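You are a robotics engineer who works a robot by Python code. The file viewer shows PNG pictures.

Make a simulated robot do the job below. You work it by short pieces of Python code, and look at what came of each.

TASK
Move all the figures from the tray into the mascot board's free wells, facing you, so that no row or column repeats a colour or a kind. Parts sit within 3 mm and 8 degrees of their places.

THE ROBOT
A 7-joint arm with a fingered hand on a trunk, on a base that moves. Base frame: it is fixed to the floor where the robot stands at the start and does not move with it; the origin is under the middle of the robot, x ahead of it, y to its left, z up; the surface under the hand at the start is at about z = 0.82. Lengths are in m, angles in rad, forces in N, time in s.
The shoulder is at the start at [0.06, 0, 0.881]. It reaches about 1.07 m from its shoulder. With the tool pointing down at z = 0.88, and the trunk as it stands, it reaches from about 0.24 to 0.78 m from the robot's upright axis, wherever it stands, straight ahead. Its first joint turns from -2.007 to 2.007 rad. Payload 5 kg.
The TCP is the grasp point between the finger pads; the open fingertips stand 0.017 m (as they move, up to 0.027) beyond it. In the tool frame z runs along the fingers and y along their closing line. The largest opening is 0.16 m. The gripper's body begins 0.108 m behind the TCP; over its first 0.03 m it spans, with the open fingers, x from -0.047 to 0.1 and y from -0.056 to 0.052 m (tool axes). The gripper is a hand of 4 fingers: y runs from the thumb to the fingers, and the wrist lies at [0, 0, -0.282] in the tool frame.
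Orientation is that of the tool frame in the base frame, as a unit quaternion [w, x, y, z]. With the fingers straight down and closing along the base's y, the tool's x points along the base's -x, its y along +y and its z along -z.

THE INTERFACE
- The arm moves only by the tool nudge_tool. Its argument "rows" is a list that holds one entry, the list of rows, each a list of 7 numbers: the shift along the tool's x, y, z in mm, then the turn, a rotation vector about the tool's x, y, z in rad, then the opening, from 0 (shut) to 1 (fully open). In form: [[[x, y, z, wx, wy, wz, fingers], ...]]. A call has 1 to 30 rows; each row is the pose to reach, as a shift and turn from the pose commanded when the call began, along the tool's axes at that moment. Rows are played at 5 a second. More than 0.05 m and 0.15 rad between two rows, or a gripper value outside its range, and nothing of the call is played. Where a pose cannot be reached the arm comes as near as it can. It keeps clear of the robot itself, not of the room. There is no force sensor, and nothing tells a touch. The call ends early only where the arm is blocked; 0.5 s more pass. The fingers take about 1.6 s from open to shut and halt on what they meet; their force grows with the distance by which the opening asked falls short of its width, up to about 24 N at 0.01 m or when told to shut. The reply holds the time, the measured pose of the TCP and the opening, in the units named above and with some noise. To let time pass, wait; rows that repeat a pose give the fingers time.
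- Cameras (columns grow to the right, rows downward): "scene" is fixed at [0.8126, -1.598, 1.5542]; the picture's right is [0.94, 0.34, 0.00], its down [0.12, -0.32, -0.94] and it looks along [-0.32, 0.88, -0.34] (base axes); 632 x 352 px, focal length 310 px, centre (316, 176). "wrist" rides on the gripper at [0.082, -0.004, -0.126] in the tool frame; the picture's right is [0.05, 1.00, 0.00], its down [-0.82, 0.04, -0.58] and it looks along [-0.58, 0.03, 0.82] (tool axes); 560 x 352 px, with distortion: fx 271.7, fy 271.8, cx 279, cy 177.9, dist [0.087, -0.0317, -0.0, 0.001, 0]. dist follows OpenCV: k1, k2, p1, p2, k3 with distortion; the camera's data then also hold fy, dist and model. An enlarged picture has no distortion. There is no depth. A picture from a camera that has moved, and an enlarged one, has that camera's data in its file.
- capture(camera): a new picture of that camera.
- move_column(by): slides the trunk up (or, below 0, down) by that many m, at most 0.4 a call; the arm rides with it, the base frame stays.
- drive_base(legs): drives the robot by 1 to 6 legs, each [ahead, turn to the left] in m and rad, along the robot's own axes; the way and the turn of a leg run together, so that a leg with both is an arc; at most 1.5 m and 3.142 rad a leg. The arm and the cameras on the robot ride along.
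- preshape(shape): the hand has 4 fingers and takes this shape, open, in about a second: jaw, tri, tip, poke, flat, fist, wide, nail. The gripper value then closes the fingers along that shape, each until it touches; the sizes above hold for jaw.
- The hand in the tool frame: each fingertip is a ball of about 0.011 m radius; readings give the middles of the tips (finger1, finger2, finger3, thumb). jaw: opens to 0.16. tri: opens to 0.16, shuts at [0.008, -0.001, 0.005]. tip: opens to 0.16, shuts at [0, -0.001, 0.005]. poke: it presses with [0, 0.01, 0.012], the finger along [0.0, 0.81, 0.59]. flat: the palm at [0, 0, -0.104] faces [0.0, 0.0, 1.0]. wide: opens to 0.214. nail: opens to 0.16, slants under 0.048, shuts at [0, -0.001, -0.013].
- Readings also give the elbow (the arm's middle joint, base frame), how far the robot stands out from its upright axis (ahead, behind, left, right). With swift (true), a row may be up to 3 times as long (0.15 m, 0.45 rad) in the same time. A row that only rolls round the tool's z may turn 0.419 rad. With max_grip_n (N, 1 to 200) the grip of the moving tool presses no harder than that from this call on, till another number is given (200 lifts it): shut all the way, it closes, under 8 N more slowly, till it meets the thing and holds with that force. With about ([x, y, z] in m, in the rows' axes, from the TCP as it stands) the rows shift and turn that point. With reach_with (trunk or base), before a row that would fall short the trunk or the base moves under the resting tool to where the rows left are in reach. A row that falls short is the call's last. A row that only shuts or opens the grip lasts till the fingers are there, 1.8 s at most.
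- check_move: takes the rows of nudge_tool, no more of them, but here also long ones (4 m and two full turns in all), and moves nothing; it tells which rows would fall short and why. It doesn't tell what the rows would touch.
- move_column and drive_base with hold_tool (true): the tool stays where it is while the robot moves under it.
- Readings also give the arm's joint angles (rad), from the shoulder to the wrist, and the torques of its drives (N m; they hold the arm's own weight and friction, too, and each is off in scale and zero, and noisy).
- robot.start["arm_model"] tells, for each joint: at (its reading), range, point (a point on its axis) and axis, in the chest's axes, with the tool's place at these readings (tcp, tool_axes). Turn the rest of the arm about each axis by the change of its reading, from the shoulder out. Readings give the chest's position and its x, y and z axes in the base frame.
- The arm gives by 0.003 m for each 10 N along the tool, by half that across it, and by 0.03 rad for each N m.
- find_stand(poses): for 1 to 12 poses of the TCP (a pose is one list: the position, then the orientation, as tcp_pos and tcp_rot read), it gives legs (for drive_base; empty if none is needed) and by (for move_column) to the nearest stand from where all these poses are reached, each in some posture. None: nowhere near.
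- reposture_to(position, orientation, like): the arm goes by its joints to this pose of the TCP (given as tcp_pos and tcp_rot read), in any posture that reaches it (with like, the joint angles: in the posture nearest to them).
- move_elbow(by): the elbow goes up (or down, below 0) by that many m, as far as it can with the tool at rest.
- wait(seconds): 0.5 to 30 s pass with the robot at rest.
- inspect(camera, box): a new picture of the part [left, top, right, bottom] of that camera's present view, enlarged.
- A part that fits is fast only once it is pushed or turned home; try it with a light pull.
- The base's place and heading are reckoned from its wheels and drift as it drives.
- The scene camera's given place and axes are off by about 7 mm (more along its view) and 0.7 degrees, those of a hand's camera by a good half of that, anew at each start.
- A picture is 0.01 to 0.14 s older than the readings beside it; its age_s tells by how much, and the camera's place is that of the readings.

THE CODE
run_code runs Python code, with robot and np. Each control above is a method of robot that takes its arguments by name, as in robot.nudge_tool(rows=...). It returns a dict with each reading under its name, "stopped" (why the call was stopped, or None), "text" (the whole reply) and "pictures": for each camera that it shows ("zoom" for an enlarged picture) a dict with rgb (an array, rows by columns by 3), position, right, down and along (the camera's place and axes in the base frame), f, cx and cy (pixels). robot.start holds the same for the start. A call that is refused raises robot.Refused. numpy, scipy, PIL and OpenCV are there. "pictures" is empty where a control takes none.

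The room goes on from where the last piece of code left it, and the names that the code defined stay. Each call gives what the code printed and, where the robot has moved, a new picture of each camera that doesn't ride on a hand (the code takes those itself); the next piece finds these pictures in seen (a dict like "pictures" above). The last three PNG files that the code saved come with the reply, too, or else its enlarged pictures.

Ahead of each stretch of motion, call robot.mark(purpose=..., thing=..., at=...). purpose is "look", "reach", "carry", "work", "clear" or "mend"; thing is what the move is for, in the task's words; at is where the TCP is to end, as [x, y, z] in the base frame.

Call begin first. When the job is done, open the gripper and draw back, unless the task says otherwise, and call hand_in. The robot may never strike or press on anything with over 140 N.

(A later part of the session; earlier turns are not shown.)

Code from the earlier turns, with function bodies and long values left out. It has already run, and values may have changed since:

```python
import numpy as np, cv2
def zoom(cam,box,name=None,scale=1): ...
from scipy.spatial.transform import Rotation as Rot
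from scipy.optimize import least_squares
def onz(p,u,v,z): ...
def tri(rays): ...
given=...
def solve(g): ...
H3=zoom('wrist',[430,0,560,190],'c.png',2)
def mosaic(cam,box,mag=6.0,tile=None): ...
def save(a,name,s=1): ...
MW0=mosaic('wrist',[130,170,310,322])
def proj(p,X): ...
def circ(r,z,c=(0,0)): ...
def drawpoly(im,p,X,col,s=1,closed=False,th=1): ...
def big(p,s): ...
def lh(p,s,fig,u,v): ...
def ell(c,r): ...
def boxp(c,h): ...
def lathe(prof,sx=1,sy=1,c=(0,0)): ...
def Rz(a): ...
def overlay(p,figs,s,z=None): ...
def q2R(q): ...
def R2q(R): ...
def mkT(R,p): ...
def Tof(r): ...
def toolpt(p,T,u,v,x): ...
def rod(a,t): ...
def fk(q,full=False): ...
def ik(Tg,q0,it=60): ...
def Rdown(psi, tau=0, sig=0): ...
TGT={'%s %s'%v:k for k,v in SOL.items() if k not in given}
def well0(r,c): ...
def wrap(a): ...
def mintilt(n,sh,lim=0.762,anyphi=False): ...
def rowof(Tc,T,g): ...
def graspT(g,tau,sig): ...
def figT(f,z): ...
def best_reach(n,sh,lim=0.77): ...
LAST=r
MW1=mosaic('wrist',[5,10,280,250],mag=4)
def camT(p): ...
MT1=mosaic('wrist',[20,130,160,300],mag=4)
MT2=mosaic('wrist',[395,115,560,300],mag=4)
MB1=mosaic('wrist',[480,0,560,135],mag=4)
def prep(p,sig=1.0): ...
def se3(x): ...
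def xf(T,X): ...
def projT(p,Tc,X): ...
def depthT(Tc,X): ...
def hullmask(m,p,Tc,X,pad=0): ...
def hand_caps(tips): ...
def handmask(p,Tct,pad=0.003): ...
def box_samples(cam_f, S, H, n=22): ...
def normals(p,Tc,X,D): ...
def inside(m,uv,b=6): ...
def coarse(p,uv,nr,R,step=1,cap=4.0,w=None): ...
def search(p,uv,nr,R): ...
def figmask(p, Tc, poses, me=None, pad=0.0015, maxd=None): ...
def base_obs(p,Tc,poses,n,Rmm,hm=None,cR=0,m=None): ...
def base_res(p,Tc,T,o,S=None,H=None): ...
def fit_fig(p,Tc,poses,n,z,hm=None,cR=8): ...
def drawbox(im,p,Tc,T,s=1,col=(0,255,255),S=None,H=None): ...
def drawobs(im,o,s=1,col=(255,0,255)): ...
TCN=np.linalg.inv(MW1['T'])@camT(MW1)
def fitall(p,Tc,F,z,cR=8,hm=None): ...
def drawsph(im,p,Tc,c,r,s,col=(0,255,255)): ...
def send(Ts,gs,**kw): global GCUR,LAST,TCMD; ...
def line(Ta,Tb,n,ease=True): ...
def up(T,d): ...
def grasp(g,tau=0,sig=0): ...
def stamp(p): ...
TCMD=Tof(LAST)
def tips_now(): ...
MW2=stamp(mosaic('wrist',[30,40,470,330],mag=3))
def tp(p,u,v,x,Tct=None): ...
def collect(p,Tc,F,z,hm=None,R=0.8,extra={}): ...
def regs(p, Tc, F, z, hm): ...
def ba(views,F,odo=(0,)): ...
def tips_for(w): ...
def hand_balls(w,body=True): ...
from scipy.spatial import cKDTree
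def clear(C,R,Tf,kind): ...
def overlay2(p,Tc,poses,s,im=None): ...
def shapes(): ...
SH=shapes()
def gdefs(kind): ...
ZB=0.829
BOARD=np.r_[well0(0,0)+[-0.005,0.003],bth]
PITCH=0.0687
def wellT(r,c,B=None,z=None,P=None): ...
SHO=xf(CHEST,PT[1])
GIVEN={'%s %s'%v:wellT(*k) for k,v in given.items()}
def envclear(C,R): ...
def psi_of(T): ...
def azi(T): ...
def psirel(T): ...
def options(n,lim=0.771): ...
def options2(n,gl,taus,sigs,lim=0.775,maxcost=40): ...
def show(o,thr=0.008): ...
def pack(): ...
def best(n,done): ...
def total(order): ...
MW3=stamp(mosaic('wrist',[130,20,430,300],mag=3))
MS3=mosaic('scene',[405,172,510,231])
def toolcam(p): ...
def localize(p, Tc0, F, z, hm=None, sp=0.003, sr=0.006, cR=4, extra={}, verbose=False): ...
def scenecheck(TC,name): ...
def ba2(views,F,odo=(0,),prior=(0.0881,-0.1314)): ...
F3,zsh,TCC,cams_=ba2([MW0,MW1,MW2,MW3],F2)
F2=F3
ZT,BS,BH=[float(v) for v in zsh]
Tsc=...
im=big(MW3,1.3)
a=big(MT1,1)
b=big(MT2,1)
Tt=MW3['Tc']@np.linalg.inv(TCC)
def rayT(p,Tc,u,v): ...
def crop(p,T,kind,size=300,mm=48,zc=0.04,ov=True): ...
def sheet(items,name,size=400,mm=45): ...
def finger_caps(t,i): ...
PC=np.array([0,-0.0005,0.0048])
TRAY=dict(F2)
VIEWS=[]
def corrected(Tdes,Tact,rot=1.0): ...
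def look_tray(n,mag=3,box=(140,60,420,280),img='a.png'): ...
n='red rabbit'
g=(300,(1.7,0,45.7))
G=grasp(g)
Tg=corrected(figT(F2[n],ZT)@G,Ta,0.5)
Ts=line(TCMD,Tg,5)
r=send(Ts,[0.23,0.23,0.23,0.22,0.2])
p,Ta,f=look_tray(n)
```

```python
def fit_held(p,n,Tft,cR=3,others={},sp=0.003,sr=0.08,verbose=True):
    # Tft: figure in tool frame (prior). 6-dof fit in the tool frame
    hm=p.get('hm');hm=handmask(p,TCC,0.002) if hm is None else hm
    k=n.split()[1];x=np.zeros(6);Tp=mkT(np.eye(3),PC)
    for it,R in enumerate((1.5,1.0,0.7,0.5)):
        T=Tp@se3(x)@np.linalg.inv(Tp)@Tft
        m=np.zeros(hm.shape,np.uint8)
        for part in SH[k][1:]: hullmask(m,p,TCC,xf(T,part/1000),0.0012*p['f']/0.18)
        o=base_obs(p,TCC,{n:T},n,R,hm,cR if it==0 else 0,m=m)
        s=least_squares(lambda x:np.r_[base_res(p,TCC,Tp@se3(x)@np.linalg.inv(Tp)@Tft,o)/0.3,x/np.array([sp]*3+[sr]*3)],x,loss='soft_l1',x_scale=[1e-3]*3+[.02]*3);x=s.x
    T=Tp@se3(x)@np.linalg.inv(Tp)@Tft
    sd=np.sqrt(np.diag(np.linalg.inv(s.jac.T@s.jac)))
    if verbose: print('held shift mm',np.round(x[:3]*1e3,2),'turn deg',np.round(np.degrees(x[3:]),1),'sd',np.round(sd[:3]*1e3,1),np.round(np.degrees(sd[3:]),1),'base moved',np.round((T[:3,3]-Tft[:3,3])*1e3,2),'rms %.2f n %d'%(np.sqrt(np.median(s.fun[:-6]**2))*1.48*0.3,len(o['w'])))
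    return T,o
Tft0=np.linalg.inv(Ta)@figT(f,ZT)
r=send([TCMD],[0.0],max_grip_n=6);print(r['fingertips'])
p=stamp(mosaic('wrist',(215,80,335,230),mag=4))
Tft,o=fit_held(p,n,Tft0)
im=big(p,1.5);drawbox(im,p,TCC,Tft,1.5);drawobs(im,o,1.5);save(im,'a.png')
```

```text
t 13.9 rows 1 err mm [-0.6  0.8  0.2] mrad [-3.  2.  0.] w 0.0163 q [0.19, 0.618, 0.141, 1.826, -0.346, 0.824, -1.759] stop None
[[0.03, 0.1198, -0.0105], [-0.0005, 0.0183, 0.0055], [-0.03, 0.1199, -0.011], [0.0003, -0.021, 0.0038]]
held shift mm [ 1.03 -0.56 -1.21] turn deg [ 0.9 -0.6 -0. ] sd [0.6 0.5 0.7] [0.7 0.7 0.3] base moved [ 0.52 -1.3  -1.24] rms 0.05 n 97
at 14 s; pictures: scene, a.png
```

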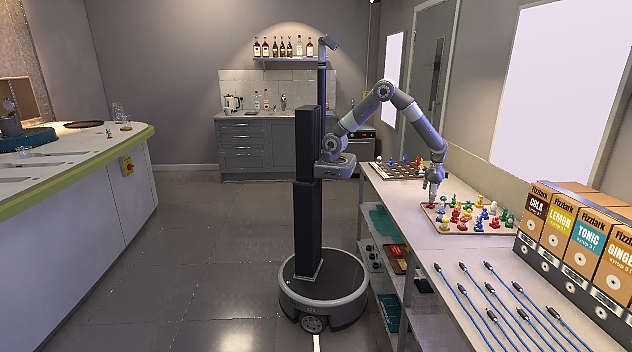

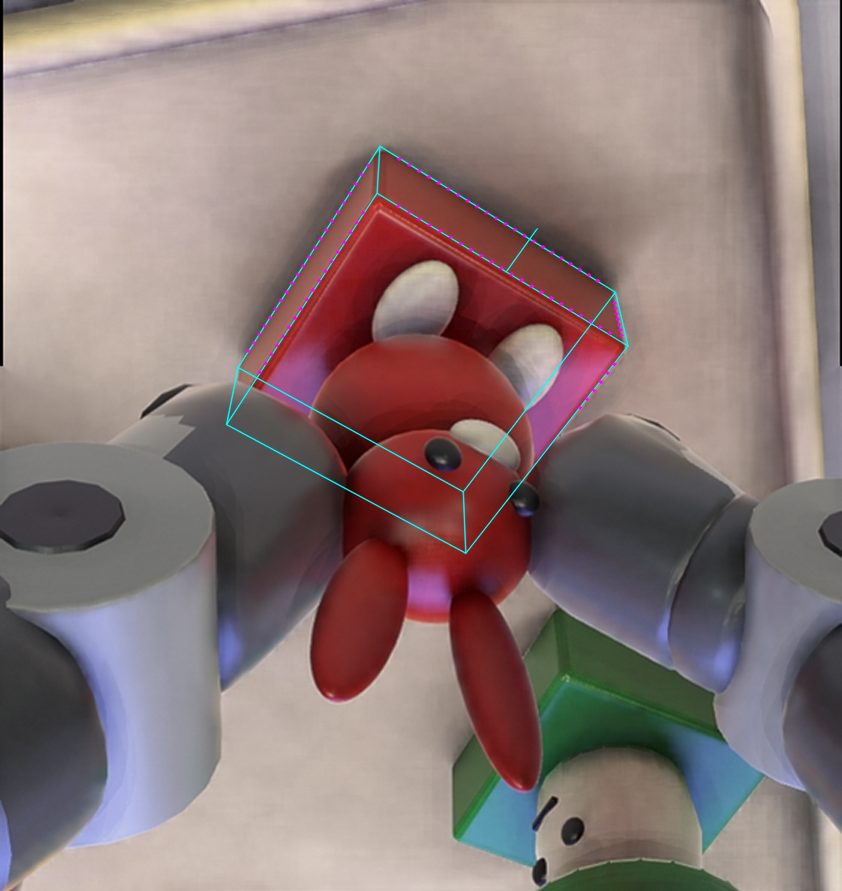

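```python
lib4=r'''
def psi_unw(T): return psirel(T)+azi(T)
def dense_path(Ta,Tb,ha,hb,zt,ra=0.07,rb=0.07,M=240):
    # straight up by ha, rounded corner, across at height zt, rounded corner, straight down by hb
    A=Ta[:3,3];B=Tb[:3,3];d=B[:2]-A[:2];L=np.linalg.norm(d);e=d/L
    ra=min(ra,L/2);rb=min(rb,L/2);t=np.linspace(0,1,30)[:,None]
    bez=lambda a,b,c:(1-t)**2*np.array(a)+2*t*(1-t)*np.array(b)+t*t*np.array(c)
    za=min(A[2]+ha,zt);zb=min(B[2]+hb,zt)
    P=np.r_[[[0,A[2]]],bez([0,za],[0,zt],[ra,zt]),bez([L-rb,zt],[L,zt],[L,zb]),[[L,B[2]]]]
    s=np.r_[0,np.cumsum(np.linalg.norm(np.diff(P,axis=0),axis=1)+1e-9)];ss=np.linspace(0,s[-1],M)
    u=np.interp(ss,s,P[:,0]);z=np.interp(ss,s,P[:,1])
    k=u/L
    pa,pb=psi_unw(Ta),psi_unw(Tb)
    La=Rz(-pa)@Ta[:3,:3];Lb=Rz(-pb)@Tb[:3,:3];rv=Rot.from_matrix(Lb@La.T).as_rotvec()
    return [mkT(Rz(pa+(pb-pa)*kk)@Rot.from_rotvec(rv*kk).as_matrix()@La,np.r_[A[:2]+e*uu,zz]) for kk,uu,zz in zip(k,u,z)]
def timed(D,v0=0.3,v1=0.3,dp=0.044,dr=0.135,nmax=30):
    for dp,dr in ((dp,dr),(0.047,0.142),(0.0492,0.1478)):
        a=np.array([np.linalg.norm(D[i+1][:3,3]-D[i][:3,3]) for i in range(len(D)-1)])/dp
        b=np.array([np.linalg.norm(Rot.from_matrix(D[i][:3,:3].T@D[i+1][:3,:3]).as_rotvec()) for i in range(len(D)-1)])/dr
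        s=np.r_[0,np.cumsum(np.maximum(a,b)+1e-9)]
        for N in range(2,80):
            i=np.arange(N);v=np.minimum(1,np.minimum(v0+0.28*i,v1+0.28*(N-1-i)))
            if v.sum()>=s[-1]: break
        if N<=nmax: break
    q=np.cumsum(v)/v.sum()*s[-1];out=[]
    for x in q:
        j=min(np.searchsorted(s,x,side='right')-1,len(D)-2);k=np.clip((x-s[j])/(s[j+1]-s[j]),0,1)
        rv=Rot.from_matrix(D[j][:3,:3].T@D[j+1][:3,:3]).as_rotvec()
        out.append(mkT(D[j][:3,:3]@Rot.from_rotvec(rv*k).as_matrix(),D[j][:3,3]*(1-k)+D[j+1][:3,3]*k))
    return out
def world_figs(skip=()):
    W={n:figT(f,ZT) for n,f in TRAY.items()};W.update(ONB);return {n:T for n,T in W.items() if n not in skip}
def path_clear(Ts,w,held=None,Tft=None,skip=()):
    C,R=hand_balls(w)
    if held:
        X=np.concatenate([SH[held.split()[1]][0]]+[q[::9] for q in SH[held.split()[1]][1:]])/1000;C=np.r_[C,xf(Tft,X)];R=np.r_[R,np.zeros(len(X))]
    W=world_figs(tuple(skip)+((held,) if held else ()));worst=(1,None,None);env=1
    full=[TCMD]+list(Ts)
    for i in range(len(full)-1):
        for T in line(full[i],full[i+1],3,False):
            Cw=xf(T,C);env=min(env,envclear(Cw,R));low=Cw[:,2]-R<0.94
            if not low.any(): continue
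            for n,Tf in W.items():
                if np.linalg.norm(Tf[:2,3]-T[:2,3])<0.2:
                    c=clear(Cw[low],R[low],Tf,n.split()[1])
                    if c<worst[0]: worst=(c,n,i)
    reach=max(np.linalg.norm(xf(T,[0,0,-0.282])-SHO) for T in Ts)
    print('path rows',len(Ts),'clear %.1f mm'%(worst[0]*1e3),worst[1:],'env %.0f'%(env*1e3),'reach %.3f'%reach)
    return min(worst[0],env)
def checked(Ts,gs):
    t=robot.check_move(rows=[[rowof(TCMD,T,g) for T,g in zip(Ts,gs)]])
    ok='every row is in reach' in t['text']
    if not ok: print(t['text'])
    return ok
'''
exec(lib4)
ONB=dict(GIVEN);HELD='red rabbit';TFT=Tft0@mkT(np.eye(3),[0,0,0]);TFT[:3,3]+=[0,-0.001,0]
Tw=wellT(*TGT[HELD]);Tb=up(Tw,0.095)@np.linalg.inv(TFT)
Ts=timed(dense_path(TCMD,Tb,0.055,0,Tb[2,3]+0.005))
c=path_clear(Ts,0.02,HELD,TFT)
if c>0.008 and checked(Ts,[0]*len(Ts)):
    robot.mark(purpose='carry',thing='red rabbit',at=[float(x) for x in (Tw@np.linalg.inv(TFT))[:3,3]])
    r=send(Ts,[0]*len(Ts));print(r['fingertips']);del TRAY[HELD]
    MB2=stamp(mosaic('wrist',(10,10,480,330),mag=3));save(MB2,'a.png')
    H1=zoom('scene',[355,120,460,195],'b.png',2)
```

```text
path rows 22 clear 23.1 mm ('green mushroom', 0) env 296 reach 0.733
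t 18.8 rows 22 err mm [-1.7  1.3  0.4] mrad [-1.  3.  1.] w 0.0161 q [-0.983, 0.977, 0.422, 0.922, -0.822, 1.56, -1.607] stop None
[[0.0296, 0.0954, 0.0036], [-0.0005, 0.0183, 0.0055], [-0.0298, 0.099, 0.0036], [0.0008, -0.0192, 0.0038]]
at 19 s; pictures: scene, a.png, b.png
```

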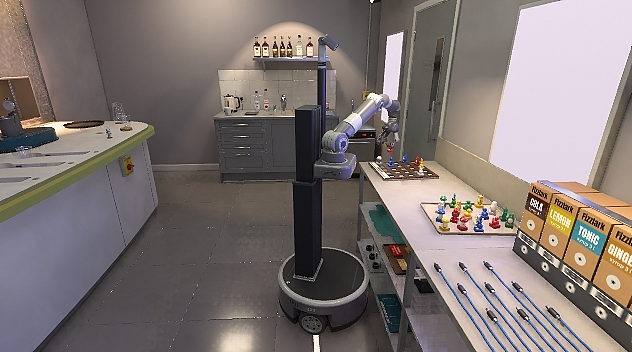

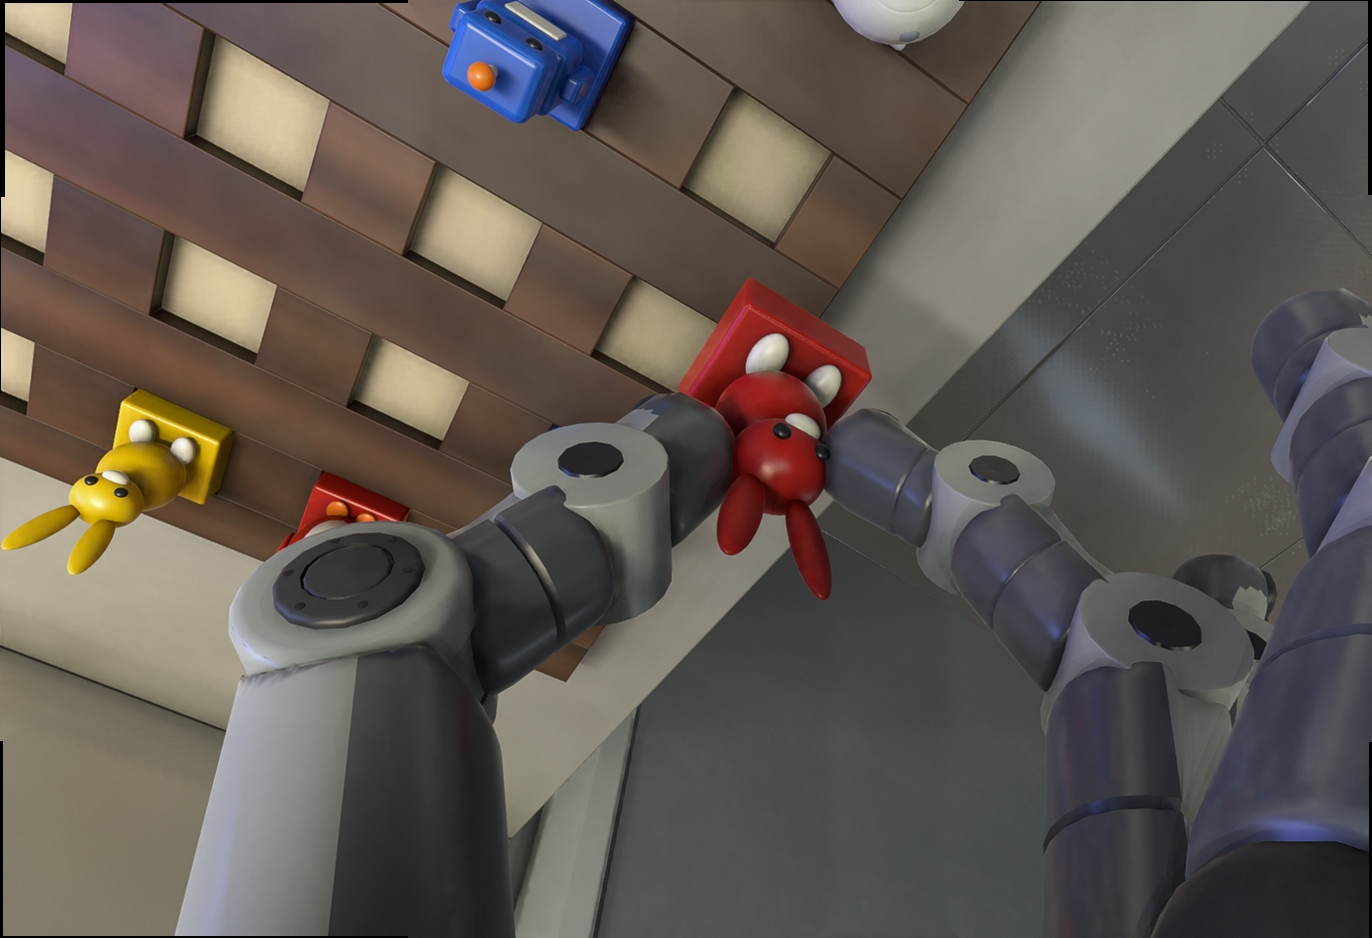

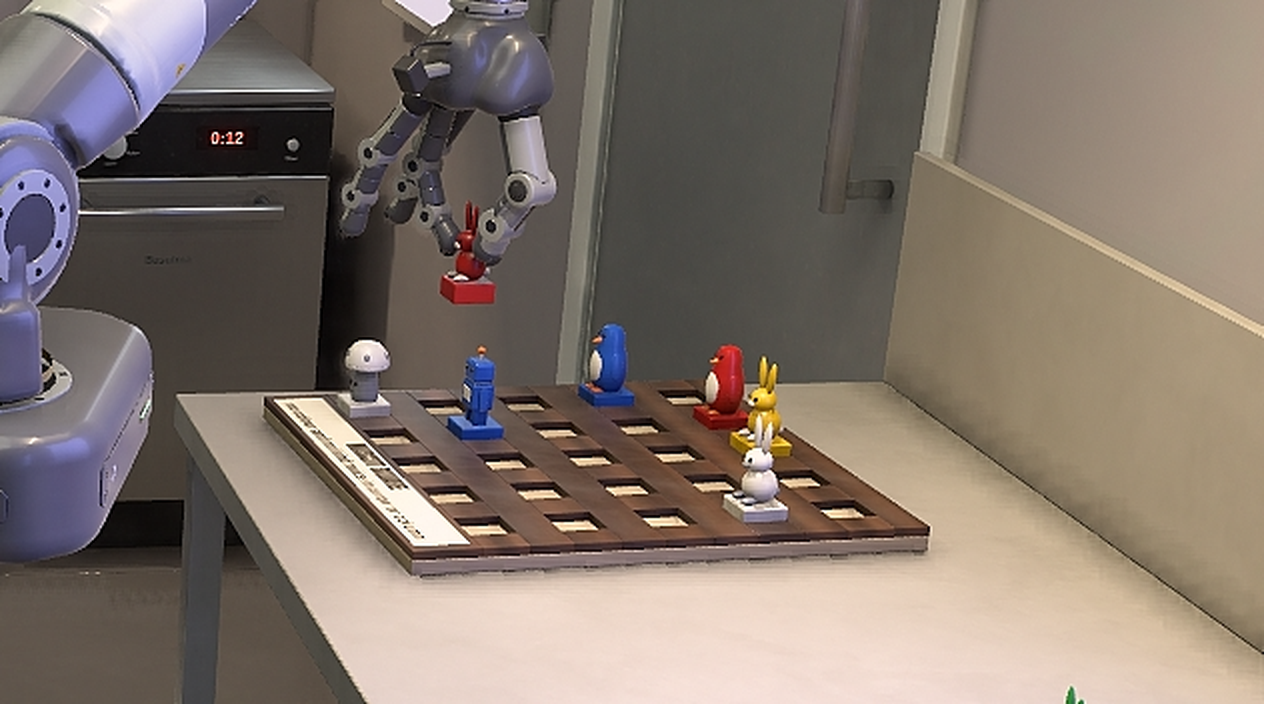

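```python
print(tips_now())
lib5=r'''
def box_samples(cam_f,S,H,n=22):
    vis={('x',s):s*cam_f[0]>S/2 for s in (-1,1)};vis.update({('y',s):s*cam_f[1]>S/2 for s in (-1,1)});vis[('z',1)]=cam_f[2]>H;vis[('z',-1)]=cam_f[2]<0
    U=[];D=[];K=[];O=[]
    t=np.linspace(-0.42,0.42,n)
    for s in (-1,1):
        for zs in (-1,1):
            z=(zs+1)/2
            k=int(vis[('x',s)])+int(vis[('z',zs)])
            if k: U+=[(s/2,a,z) for a in t];D+=[(0,1,0)]*n;K+=[k if zs>0 else 0]*n;O+=[(s,0,zs)]*n
            k=int(vis[('y',s)])+int(vis[('z',zs)])
            if k: U+=[(a,s/2,z) for a in t];D+=[(1,0,0)]*n;K+=[k if zs>0 else 0]*n;O+=[(0,s,zs)]*n
        for s2 in (-1,1):
            if int(vis[('x',s)])+int(vis[('y',s2)])==1:
                tt=np.linspace(0.2,0.8,7);U+=[(s/2,s2/2,a) for a in tt];D+=[(0,0,1)]*7;K+=[3]*7;O+=[(s,s2,0)]*7
    U,D,K,O=np.array(U),np.array(D,float),np.array(K),np.array(O,float)
    N=np.cross(D,U*[S,S,H]-cam_f);N/=np.linalg.norm(N,axis=1)[:,None];N*=np.sign((N*O).sum(1))[:,None]
    N[K==2]=O[K==2]/2**0.5
    return U,D,K,N-O
def base_obs(p,Tc,poses,n,Rmm,hm=None,cR=0,m=None,zmin=None):
    prep(p);T=poses[n];d=depthT(Tc,T[:3,3])[0]
    if d<0.05: return None
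    px=p['f']/d/1000
    U,D,K,N=box_samples(xf(np.linalg.inv(T),Tc[:3,3]),BS,BH)
    if zmin is not None:
        k=U[:,2]*BH>zmin;U,D,K,N=U[k],D[k],K[k],N[k]
    uv,nr=normals(p,Tc,xf(T,U*[BS,BS,BH]+N*RHO),D@T[:3,:3].T)
    if not inside(p['bad'],uv).any(): return None
    if m is None: m=figmask(p,Tc,poses,n)
    ok=inside(m,uv,-1e5)
    m2=p['bad'] if hm is None else hm|p['bad']
    sh=np.zeros(2);sc=0
    if cR:
        o2=ok&inside(m2,uv)
        if o2.sum()<12: return None
        R=int(cR*px); sh,sc=coarse(p,uv[o2],nr[o2],R,max(1,R//20),w=np.where(K[o2]==2,0.4,1.0))
    ok&=inside(m2,uv+sh)
    if ok.sum()<12: return None
    q,g,o=search(p,uv[ok]+sh,nr[ok],max(2,Rmm*px))
    if o.sum()<10: return None
    K=K[ok][o]; w=np.where(K==2,0.3 if n.startswith('white') else 0.1,np.where(K==3,0.7,1.0))*np.minimum(1,g[o]/4)**0.5
    return dict(n=n,U=U[ok][o],N=N[ok][o],K=K,uv=q[o],nr=nr[ok][o],w=w,px=px,sh=sh,sc=sc)
def base_res(p,Tc,T,o,S=None,H=None,rho=None):
    S=S or BS;H=H or BH;rho=RHO if rho is None else rho
    return ((projT(p,Tc,xf(T,o['U']*[S,S,H]+o['N']*rho))-o['uv'])*o['nr']).sum(1)/o['px']*o['w']
# wells: board frame origin = floor centre of well (0,0); x along rows (away), y = -column
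def boardT(): return figT(BOARD,ZB)
def well_X(o,P,SW,DW): return np.c_[(o['rc']*[1,-1])*P+o['U'][:,:2]*SW,o['U'][:,2]*DW]
def well_obs(p,Tc,Rmm,mask,cR=0,wells=None):
    prep(p);TB=boardT();cam=xf(np.linalg.inv(TB),Tc[:3,3]);U=[];D=[];RC=[];K=[];t=np.linspace(-0.36,0.36,10)
    for r in range(5):
        for c in range(5):
            if (r,c) in OCC: continue
            cf=cam-[r*PITCH,-c*PITCH,0]
            if depthT(Tc,xf(TB,[r*PITCH,-c*PITCH,0]))[0]<0.06: continue
            for ax in (0,1):
                for s in (-1,1):
                    wv=(SW/2-s*cf[ax])/cf[2]   # >0: this wall is seen
                    if abs(wv)<0.08: continue
                    for z in ((0,1) if wv>0.3 else (0,) if wv>0 else (1,)):
                        U+=[((s/2,a,z) if ax==0 else (a,s/2,z)) for a in t];D+=[((0,1,0) if ax==0 else (1,0,0))]*10;RC+=[(r,c)]*10;K+=[1 if (wv>0 and z==1) else 0]*10
    if not U: return None
    o=dict(U=np.array(U,float),rc=np.array(RC,float),K=np.array(K));D=np.array(D,float)
    X=xf(TB,well_X(o,PITCH,SW,DW));uv,nr=normals(p,Tc,X,D@TB[:3,:3].T);px=p['f']/depthT(Tc,X)/1000
    m=mask|p['bad'];ok=inside(m,uv)
    if ok.sum()<15: return None
    if cR:
        R=int(cR*np.median(px[ok]));k=ok&(o['K']==0);sh,sc=coarse(p,uv[k],nr[k],R,max(1,R//20),cap=8);uv=uv+sh;ok&=inside(m,uv)
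    q,g,good=search(p,uv[ok],nr[ok],max(2,Rmm*np.median(px[ok])))
    idx=np.where(ok)[0][good];out={k:v[idx] for k,v in o.items()}
    out.update(uv=q[good],nr=nr[idx],px=px[idx],w=np.where(out['K']==1,0.3,1.0)*np.minimum(1,g[good]/5))
    return out
def well_res(p,Tc,o,TB=None,P=None,S=None,Dp=None):
    X=xf(boardT() if TB is None else TB,well_X(o,P or PITCH,S or SW,Dp or DW))
    return ((projT(p,Tc,X)-o['uv'])*o['nr']).sum(1)/o['px']*o['w']
def drawwells(im,p,Tc,s):
    c=np.array([(-1,-1),(1,-1),(1,1),(-1,1),(-1,-1)])*SW/2
    for r in range(5):
        for k in range(5):
            X=xf(boardT(),np.c_[c+[r*PITCH,-k*PITCH],[DW]*5])
            if depthT(Tc,X).min()>0.05:
                uv=projT(p,Tc,X)*s+0.5*(s-1);cv2.polylines(im,[np.round(np.clip(uv,-1e4,1e4)*16).astype(np.int32)],False,(0,255,0),1,cv2.LINE_AA,4)
def boardmask(p,Tc,held=None,Tft=None,pad=0.003):
    m=handmask(p,TCC,0.003);p['hm']=m.copy()
    m|=figmask(p,Tc,ONB,None,pad)
    if held:
        for part in SH[held.split()[1]]: hullmask(m,p,TCC,xf(Tft,part/1000),0.003*p['f']/0.18)
    return m
'''
exec(lib5)
RHO=0.0012
# refit base size with rounded edges on the earlier views
for it in range(2):
    for p in (MW0,MW1,MW2,MW3):
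        p['obs']=collect(p,p['Tc'],F2,ZT,handmask(p,TCC,0.003),0.7)
    nm=list(F2)
    def res(x):
        out=[]
        for i,p in enumerate((MW0,MW1,MW2,MW3)):
            Tc=p['Tc']@se3(x[4+57+6*i:10+57+6*i])
            for o in p['obs']:
                j=nm.index(o['n']);out.append(base_res(p,Tc,figT(F2[o['n']]+x[4+3*j:7+3*j],ZT+x[3]),o,x[0],x[1],x[2])/0.2)
        out.append(x[61:]/np.tile([.0003]*3+[.0007]*3,4));out.append(x[4:61]/np.tile([.003,.003,.1],19));out.append([x[3]/0.003])
        return np.concatenate(out)
    s=least_squares(res,np.r_[BS,BH,RHO,np.zeros(58+24)],loss='soft_l1',x_scale=1e-3,max_nfev=12);x=s.x
    print(x[:4]*1000,np.sqrt(np.diag(np.linalg.inv(s.jac.T@s.jac)))[:4]*1000,np.sqrt(np.median(s.fun**2))*1.48*0.2)
    BS,BH,RHO=x[:3];ZT+=x[3]
    for j,k in enumerate(nm): F2[k]=F2[k]+x[4+3*j:7+3*j]
    for i,p in enumerate((MW0,MW1,MW2,MW3)): p['Tc']=p['Tc']@se3(x[61+6*i:67+6*i])
TRAY={k:F2[k] for k in TRAY}
OCC=set(given);SW=0.0365;DW=0.006;ZB=0.83
p=MB2;Tc=toolcam(p)@TCC
for it in range(4):
    m=boardmask(p,Tc,HELD,TFT,0.005);o=well_obs(p,Tc,(2.5,1.5,1,0.7)[it],m,10 if it==0 else 0)
    x0=np.r_[BOARD,ZB,PITCH,SW,DW]
    s=least_squares(lambda x:np.r_[well_res(p,Tc,o,figT(x[:3],x[3]),*x[4:])/0.2,(x[4]-0.0687)/0.0003],x0,loss='soft_l1',x_scale=1e-3)
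    BOARD=s.x[:3];ZB,PITCH,SW,DW=s.x[3:];print(s.x*1000,len(o['w']),np.sqrt(np.median(s.fun**2))*1.48*0.2)
    GIVEN={'%s %s'%v:wellT(*k) for k,v in given.items()};ONB=dict(GIVEN)
Tft,oh=fit_held(p,HELD,TFT,sp=0.0007)
im=big(p,1.1);drawwells(im,p,Tc,1.1);drawobs(im,o,1.1);drawobs(im,oh,1.1);drawbox(im,p,TCC,Tft,1.1)
for T in ONB.values(): drawbox(im,p,Tc,T,1.1)
save(im,'a.png')
```

```text
[[ 0.0309  0.0959  0.0019]
 [ 0.0008  0.0191  0.0039]
 [-0.0288  0.1     0.0009]
 [ 0.0011 -0.0193  0.0022]]
[33.5275 15.5183  0.832  -0.5041] [0.0394 0.0623 0.0675 0.3675] 0.08273231102322415
[33.5448 15.5742  0.8809  0.0157] [0.0378 0.0614 0.0664 0.3552] 0.07999704365915684
[477.5107 667.5172 496.4716 822.624   68.7     36.0693   5.2953] 153 0.3714312059830772
[476.08   667.2067 496.6041 825.3653  68.7     36.1064   4.7087] 173 0.30155454705456464
[479.0984 667.6917 495.161  820.1485  68.7     37.2295   6.6702] 149 0.2656283778576908
[481.7134 667.5564 493.3783 816.9016  68.7     37.473    7.1456] 116 0.053495772423882974
held shift mm [-0.02  0.18 -0.55] turn deg [1.  0.3 0.1] sd [0.6 0.6 0.6] [0.8 0.8 0.3] base moved [ 0.21 -0.66 -0.58] rms 0.05 n 92
at 19 s; pictures: scene, a.png
```

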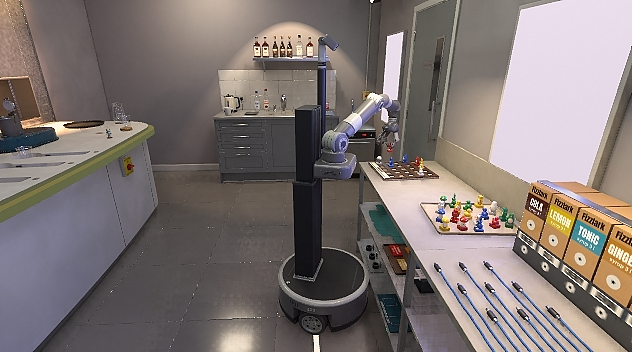

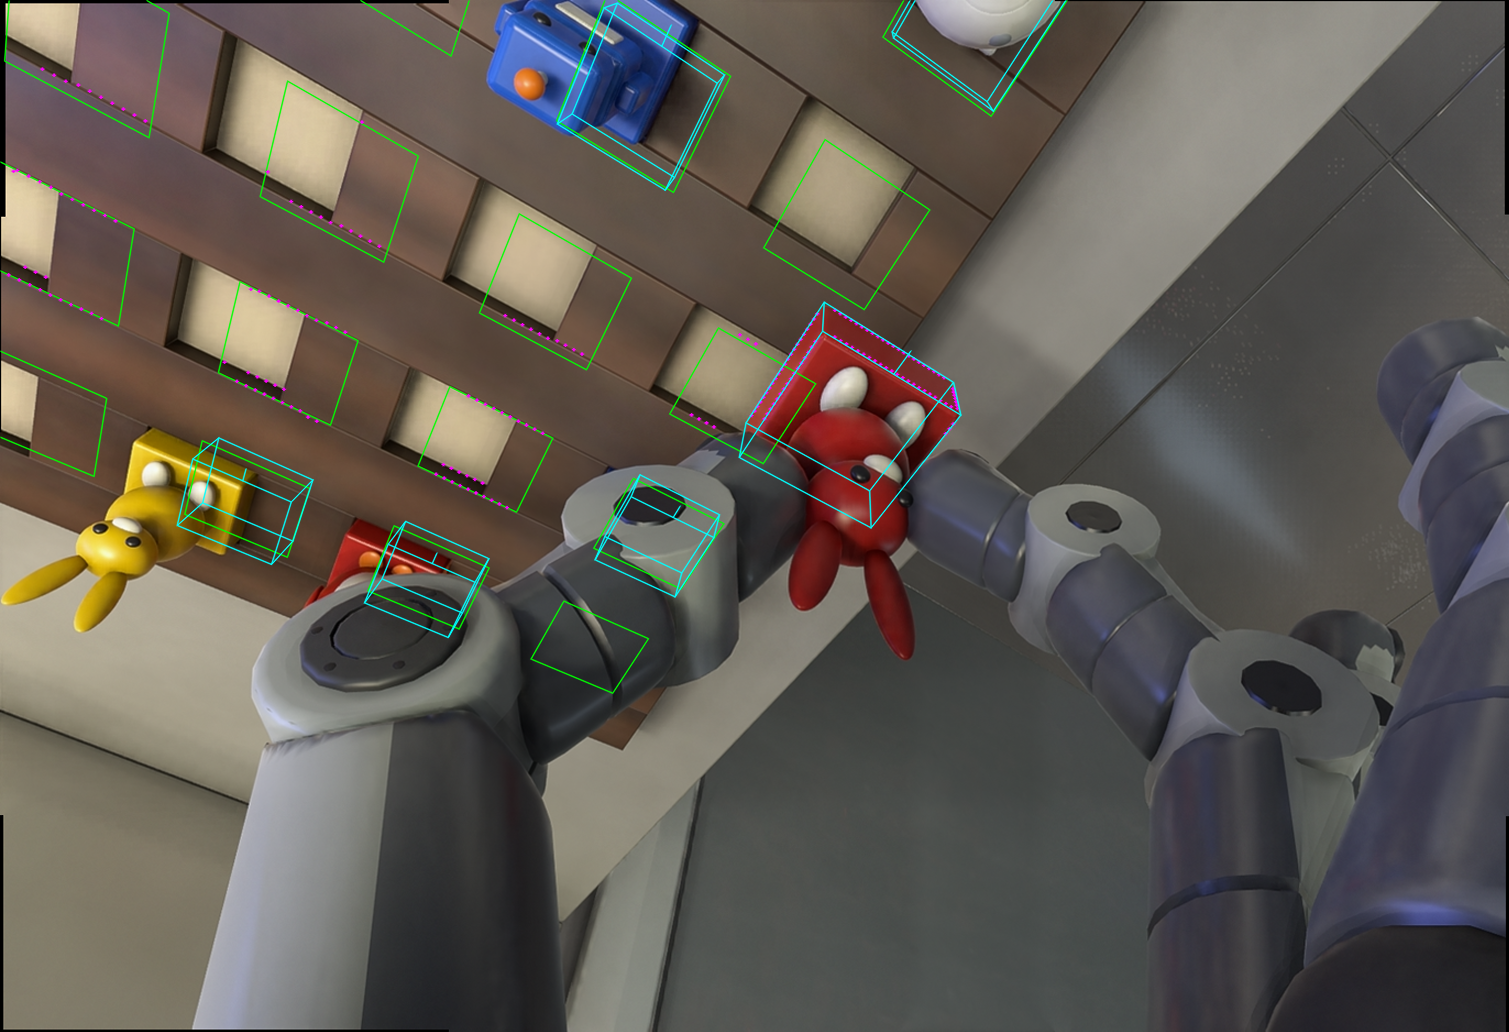

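```python
def onzT(p,Tc,u,v,z):
    o,d=rayT(p,Tc,u,v);return o+d*(z-o[2])/d[2]
cl={(1,0):[(808,97),(916,170),(854,272),(750,205)],(2,1):[(481,178),(597,245),(556,335),(445,278)],(2,2):[(226,33),(362,110),(330,220),(204,150)],(3,2):[(181,255),(304,313),(283,392),(165,340)],(3,1):[(409,368),(516,419),(485,490),(384,441)]}
zt_=0.837
cen={k:np.mean([onzT(MB2,Tc,u/1.1,v/1.1,zt_) for u,v in q],0) for k,q in cl.items()}
s=least_squares(lambda x:np.concatenate([xf(figT(x[:3],zt_),[k[0]*x[3],-k[1]*x[3],0])[:2]-c[:2] for k,c in cen.items()]),[0.48,0.66,0.48,0.068]);print(s.x,np.abs(s.fun).max())
BOARD=s.x[:3];PITCH=s.x[3];SW=0.036;DW=0.007;ZB=zt_-DW
GIVEN={'%s %s'%v:wellT(*k) for k,v in given.items()};ONB=dict(GIVEN)
MB2['Tc']=Tc;MB1['Tc']=MW1['Tc'];MB1['tips']=MW1['tips'];H3['Tc']=MW0['Tc'];H3['tips']=np.array(robot.start['fingertips'])
BV=[MB2,MB1,H3]
def hm_jaw(p):
    m=np.zeros(p['rgb'].shape[:2],np.uint8);cv2.fillPoly(m,[np.array([(290,190),(380,180),(470,230),(560,310),(560,350),(260,350)])],1);return m
for it in range(4):
    obs=[]
    for p in BV:
        m=hm_jaw(p) if p is H3 else boardmask(p,p['Tc'],HELD if p is MB2 else None,TFT,0.004)
        obs.append(well_obs(p,p['Tc'],(2,1.5,1,0.7)[it],m,6 if it<2 else 0))
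    def res(x):
        out=[well_res(p,p['Tc']@se3(x[7+6*i:13+6*i]),o,figT(x[:3],x[3]),*x[4:7])/0.2 for i,(p,o) in enumerate(zip(BV,obs)) if o is not None]
        return np.concatenate(out+[(x[7:]+np.concatenate([p.get('dx',np.zeros(6)) for p in BV]))/np.tile([.001]*3+[.002]*3,3)])
    s=least_squares(res,np.r_[BOARD,ZB,PITCH,SW,DW,np.zeros(18)],loss='soft_l1',x_scale=1e-3)
    BOARD=s.x[:3];ZB,PITCH,SW,DW=s.x[3:7];print(s.x[:7]*1000,[None if o is None else len(o['w']) for o in obs],np.sqrt(np.median(s.fun**2))*1.48*0.2)
    for i,p in enumerate(BV): p['Tc']=p['Tc']@se3(s.x[7+6*i:13+6*i]);p['dx']=p.get('dx',np.zeros(6))+s.x[7+6*i:13+6*i]
    GIVEN={'%s %s'%v:wellT(*k) for k,v in given.items()};ONB=dict(GIVEN)
print([p['dx']*1000 for p in BV],np.sqrt(np.diag(np.linalg.inv(s.jac.T@s.jac)))[:7]*1000)
for p,o,nm_,sc in zip(BV,obs,'abc',(1.1,1.5,2)):
    im=big(p,sc);drawwells(im,p,p['Tc'],sc)
    if o is not None: drawobs(im,o,sc)
    for T in ONB.values(): drawbox(im,p,p['Tc'],T,sc)
    save(im,nm_+'.png')
```

```text
[0.4771 0.6526 0.4923 0.0689] 0.0007303164917585869
[477.6888 651.3906 495.1713 834.4     67.8902  35.3402   6.8365] [326, 79, 213] 0.06883721676496371
[477.6079 651.5881 494.9863 834.2988  67.9163  35.2224   6.6712] [310, 92, 235] 0.04182119059804544
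[477.5605 651.6093 494.912  834.3845  67.9061  35.1975   6.6367] [315, 92, 235] 0.040549623464638834
[477.5551 651.6073 494.8946 834.4047  67.9013  35.2007   6.6465] [315, 91, 235] 0.04058167057568821
[array([ 0.0284, -1.0327,  0.4546, -0.3564, -0.0416, -0.8488]), array([-0.0518, -0.0474,  0.298 ,  0.7423,  0.1358,  0.4098]), array([ 0.3399,  0.8578, -1.2373,  0.9543, -0.2237,  0.7977])] [0.8254 1.219  1.2054 1.1709 0.1681 0.0982 0.0785]
at 19 s; pictures: a.png, b.png, c.png
```

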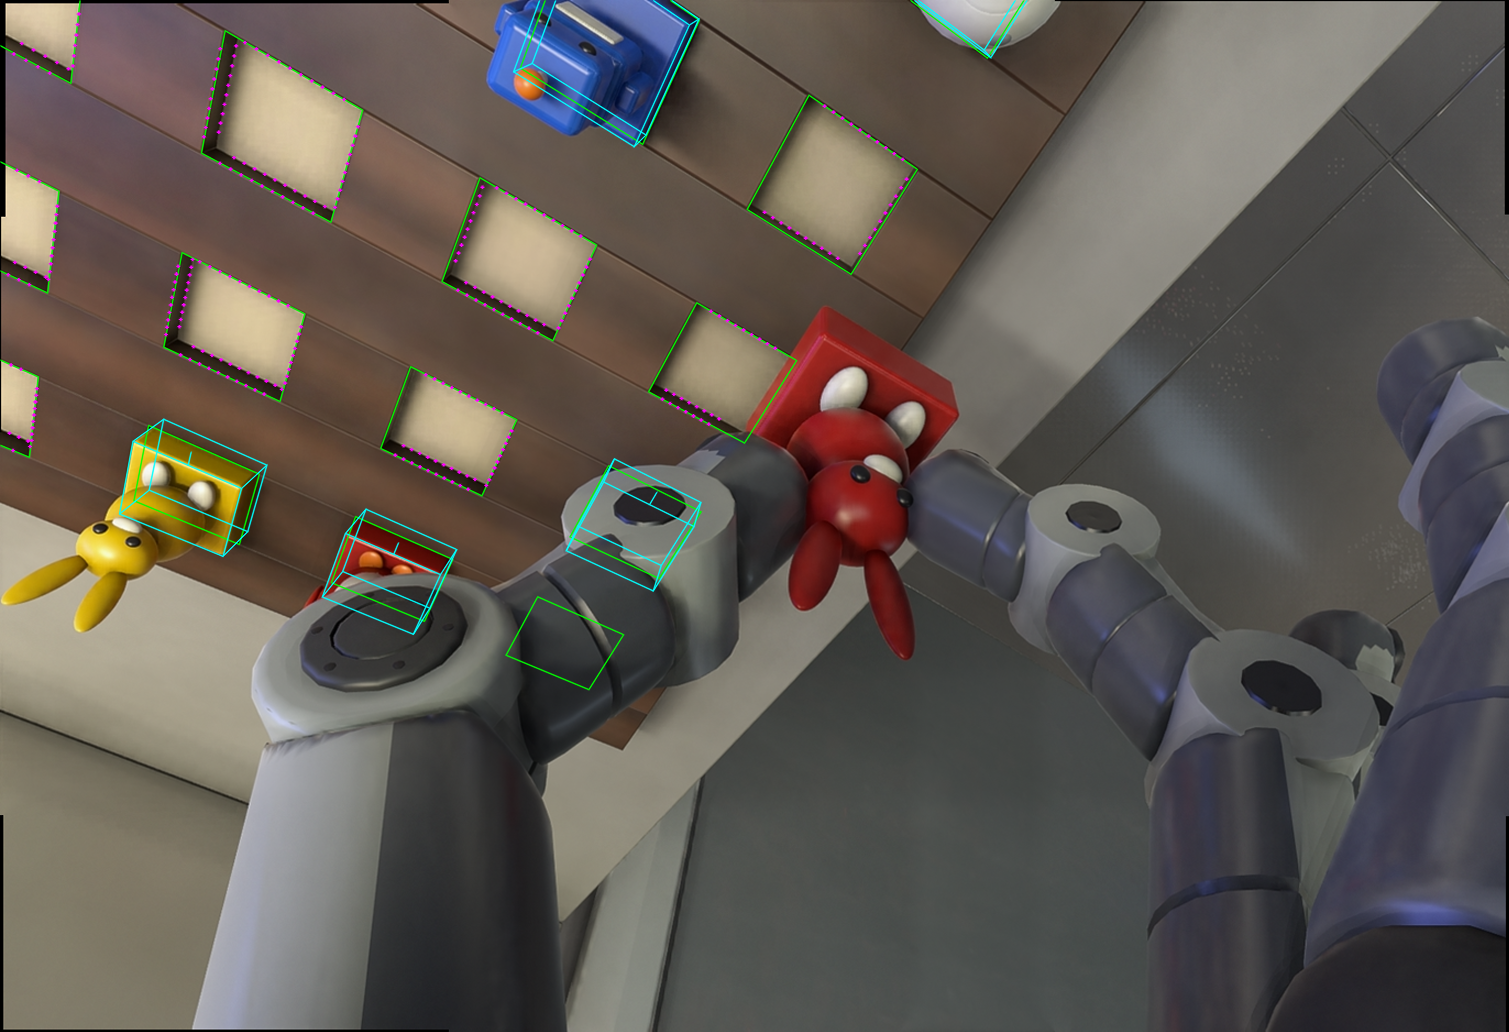

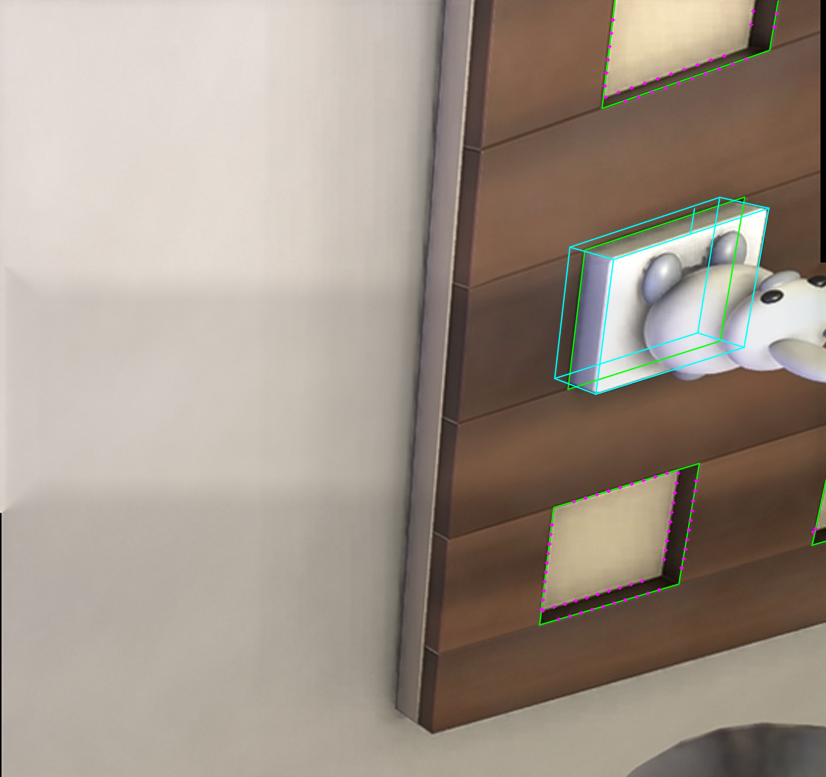

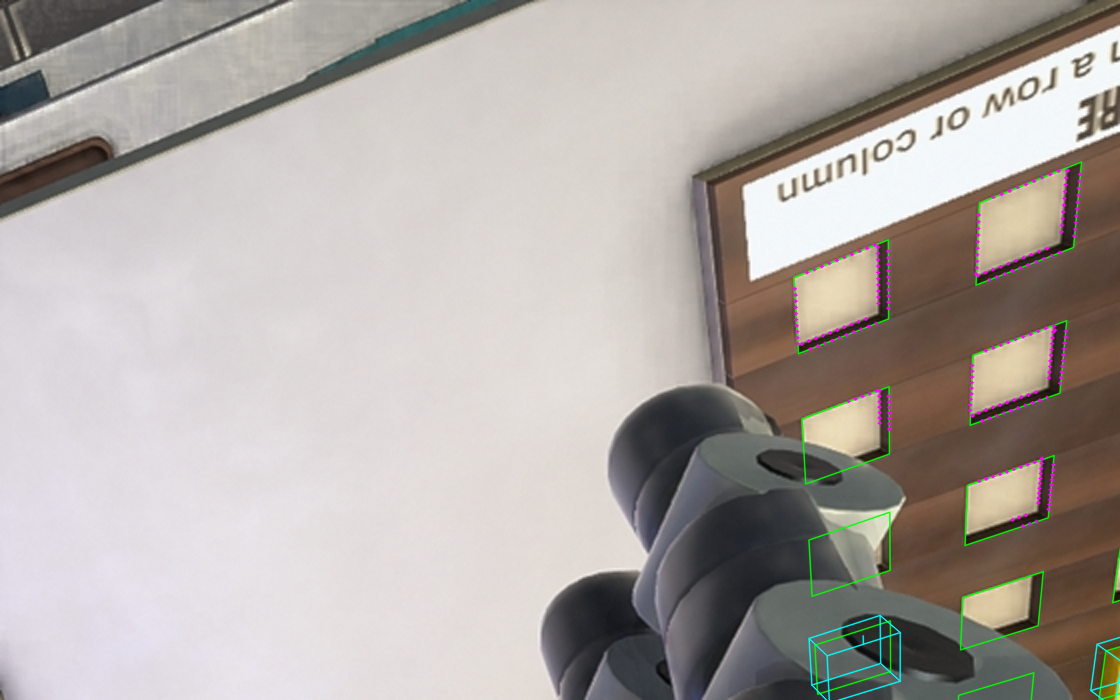

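```python
lib6=r'''
def board_localize(p,Tc0,held=None,Tft=None,sp=0.0012,sr=0.0025,verbose=True,tgt=None,usefigs=True):
    x=np.zeros(6)
    for it,R in enumerate((1.5,1.0,0.6)):
        Tc=Tc0@se3(x);m=boardmask(p,Tc,held,Tft,0.003 if it==0 else 0.002)
        o=well_obs(p,Tc,R,m,4 if it==0 else 0)
        fo=[]
        if usefigs and (it>0 or o is None):
            hm=p['hm'].copy()
            if held:
                for part in SH[held.split()[1]]: hullmask(hm,p,TCC,xf(Tft,part/1000),0.003*p['f']/0.18)
            for n in ONB:
                if n in MEAS and depthT(Tc,ONB[n][:3,3])[0]>0.08:
                    b=base_obs(p,Tc,ONB,n,R,hm,3 if (it==0) else 0,zmin=DW+0.002)
                    if b is not None and len(b['w'])>15: b['w']=b['w']*0.4;fo.append(b)
        def res(x):
            T=Tc0@se3(x);out=[x/np.array([sp]*3+[sr]*3)]
            if o is not None: out.append(well_res(p,T,o)/0.15)
            out+=[base_res(p,T,ONB[b['n']],b)/0.15 for b in fo]
            return np.concatenate(out)
        s=least_squares(res,x,loss='soft_l1',x_scale=1e-3);x=s.x
    Tc=Tc0@se3(x);p['wobs']=o;p['fobs']=fo
    if verbose:
        txt=''
        if tgt is not None and o is not None:
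            k=(o['rc']==tgt).all(1);rr=well_res(p,Tc,o)[k];txt='target pts %d res %.2f'%(k.sum(),np.sqrt(np.mean(rr**2)) if k.any() else 0)
        print('board loc',np.round(x*1000,1),'pts',0 if o is None else len(o['w']),'wells',0 if o is None else len(set(map(tuple,o['rc']))),'figs',len(fo),'rms %.2f'%(np.sqrt(np.median(s.fun[6:]**2))*1.48*0.15),txt)
    return Tc
def rel_report(Tf,Tw):
    D=np.linalg.inv(Tw)@Tf;rv=np.degrees(Rot.from_matrix(D[:3,:3]).as_rotvec())
    c=xf(D,np.array([(-1,-1,0),(1,-1,0),(1,1,0),(-1,1,0)])*BS/2)
    print('base vs well: xy',np.round(D[:2,3]*1e3,2),'above floor %.1f'%(D[2,3]*1e3),'tilt',np.round(rv[:2],1),'yaw %.1f'%rv[2],'play left %.2f'%((SW/2-np.abs(c[:,:2]).max())*1e3))
    return D
def look_board(img='a.png',box=(90,10,470,260),mag=3,sp=0.0007,cR=3):
    global TFT
    p=stamp(mosaic('wrist',box,mag=mag));tgt=TGT[HELD]
    p['hm']=handmask(p,TCC,0.002)
    TFT,oh=fit_held(p,HELD,TFT0,cR,sp=sp)
    p['Tc']=board_localize(p,toolcam(p)@TCC,HELD,TFT,tgt=tgt);Ta=p['Tc']@np.linalg.inv(TCC);p['Ta']=Ta
    print('actual-cmd',np.round((Ta[:3,3]-TCMD[:3,3])*1000,2),np.round(Rot.from_matrix(Ta[:3,:3]@TCMD[:3,:3].T).as_rotvec()*1000,0))
    p['D']=rel_report(Ta@TFT,wellT(*tgt))
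    if img:
        im=big(p,1.25);drawwells(im,p,p['Tc'],1.25);drawobs(im,oh,1.25);drawbox(im,p,TCC,TFT,1.25)
        for o in ([p['wobs']] if p['wobs'] is not None else [])+p['fobs']: drawobs(im,o,1.25)
        save(im,img)
    VIEWS.append({k:v for k,v in p.items() if k not in('rgb','lab','gx','gy','bad','hm')})
    return p,Ta
'''
exec(lib6)
MEAS=set()
# the figure as it stood before the grip, refitted with the rounded base model
TFT0=Tft0.copy();TFT0[:3,3]+=[0,-0.0008,0]
TFT,oh=fit_held(MB2,HELD,TFT0,sp=0.0007)
Ta=MB2['Tc']@np.linalg.inv(TCC);Tw=wellT(*TGT[HELD]);rel_report(Ta@TFT,Tw)
Tb=corrected(up(Tw,DW+0.012)@np.linalg.inv(TFT),Ta)
Ts=line(TCMD,Tb,6)
for i,T in enumerate(Ts): T[:2,3]=TCMD[:2,3]+(Tb[:2,3]-TCMD[:2,3])*min(1,(i+1)/3)
tips_for=lambda w:np.array([[0.03,0.096,0.003],[0,w/2+0.011,0.006],[-0.03,0.098,0.003],[0,-w/2-0.013,0.004]])
c=path_clear(Ts,0.02,HELD,TFT)
if c>0.006:
    r=send(Ts,[0]*6);print(r['fingertips'])
    p,Ta=look_board()
```

```text
held shift mm [-0.02  0.12 -0.63] turn deg [1.2 0.3 0.2] sd [0.6 0.6 0.6] [0.8 0.8 0.3] base moved [ 0.23 -0.87 -0.65] rms 0.06 n 93
base vs well: xy [-18.14 -18.65] above floor 90.8 tilt [1.3 0.3] yaw -1.0 play left -18.10
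path rows 6 clear 21.8 mm ('blue robot', 5) env 333 reach 0.723
t 20.4 rows 6 err mm [-0.9 -0.2  2. ] mrad [-1.  2. -2.] w 0.0161 q [-0.911, 0.962, 0.456, 1.168, -0.756, 1.283, -1.475] stop None
[[0.0296, 0.0954, 0.0036], [-0.0005, 0.0183, 0.0055], [-0.0298, 0.099, 0.0036], [0.0008, -0.0192, 0.0038]]
held shift mm [-0.16  0.38 -1.  ] turn deg [1.6 0.7 0.3] sd [0.6 0.7 0.6] [0.9 0.8 0.3] base moved [ 0.44 -0.95 -1.03] rms 0.05 n 95
board loc [-0.7 -2.   0.5 -1.9 -8.   0.5] pts 79 wells 7 figs 0 rms 0.08 target pts 10 res 0.26
actual-cmd [-0.18 -0.05  0.22] [ 3. -5. -7.]
base vs well: xy [-0.37  1.56] above floor 18.7 tilt [0.5 0.2] yaw -0.5 play left -0.88
at 20 s; pictures: scene, a.png
```

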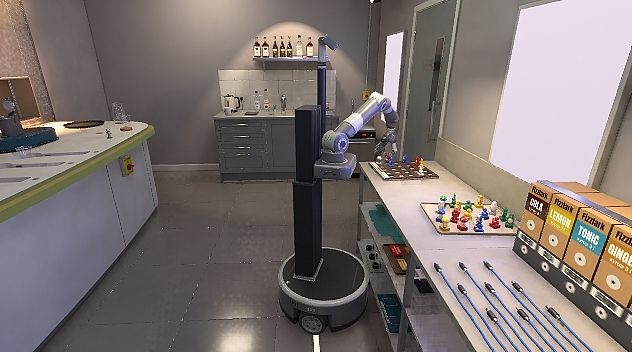

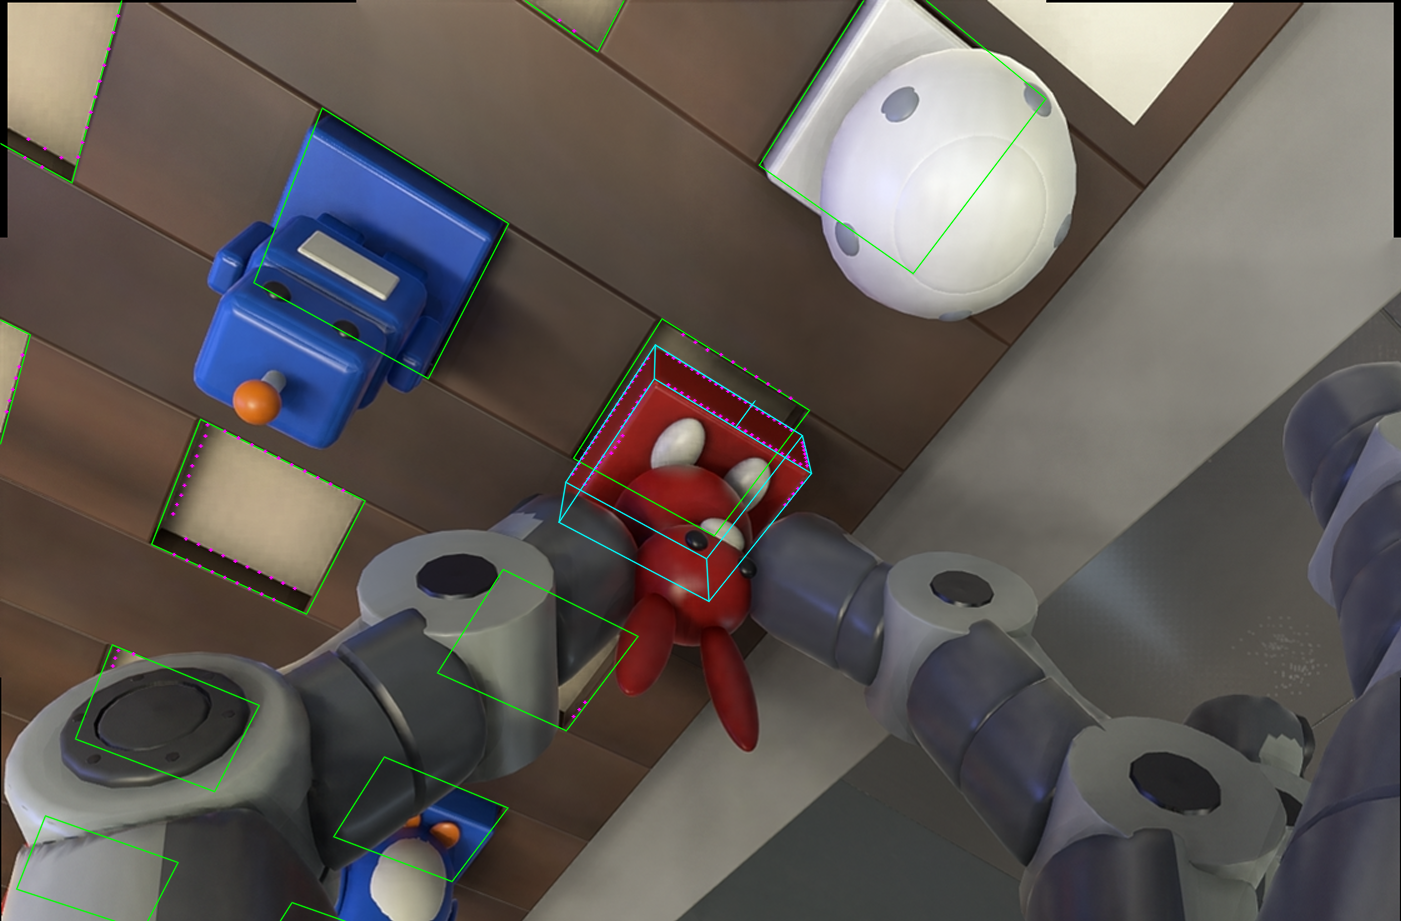

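```python
MB3=p
z=stamp(mosaic('wrist',(230,80,330,190),mag=6));z['Tc']=MB3['Tc']
im=np.clip((z['rgb']/255.)**0.6*255,0,255).astype(np.uint8);im=cv2.resize(im,None,fx=1.8,fy=1.8,interpolation=cv2.INTER_CUBIC);save(im,'a.png')
im=np.clip((MB3['rgb']/255.)**0.6*255,0,255).astype(np.uint8);im=cv2.resize(im,None,fx=2.2,fy=2.2,interpolation=cv2.INTER_CUBIC);drawwells(im,MB3,MB3['Tc'],2.2);save(im[:1150,:1800],'b.png')
```

```text
at 20 s; pictures: a.png, b.png
```

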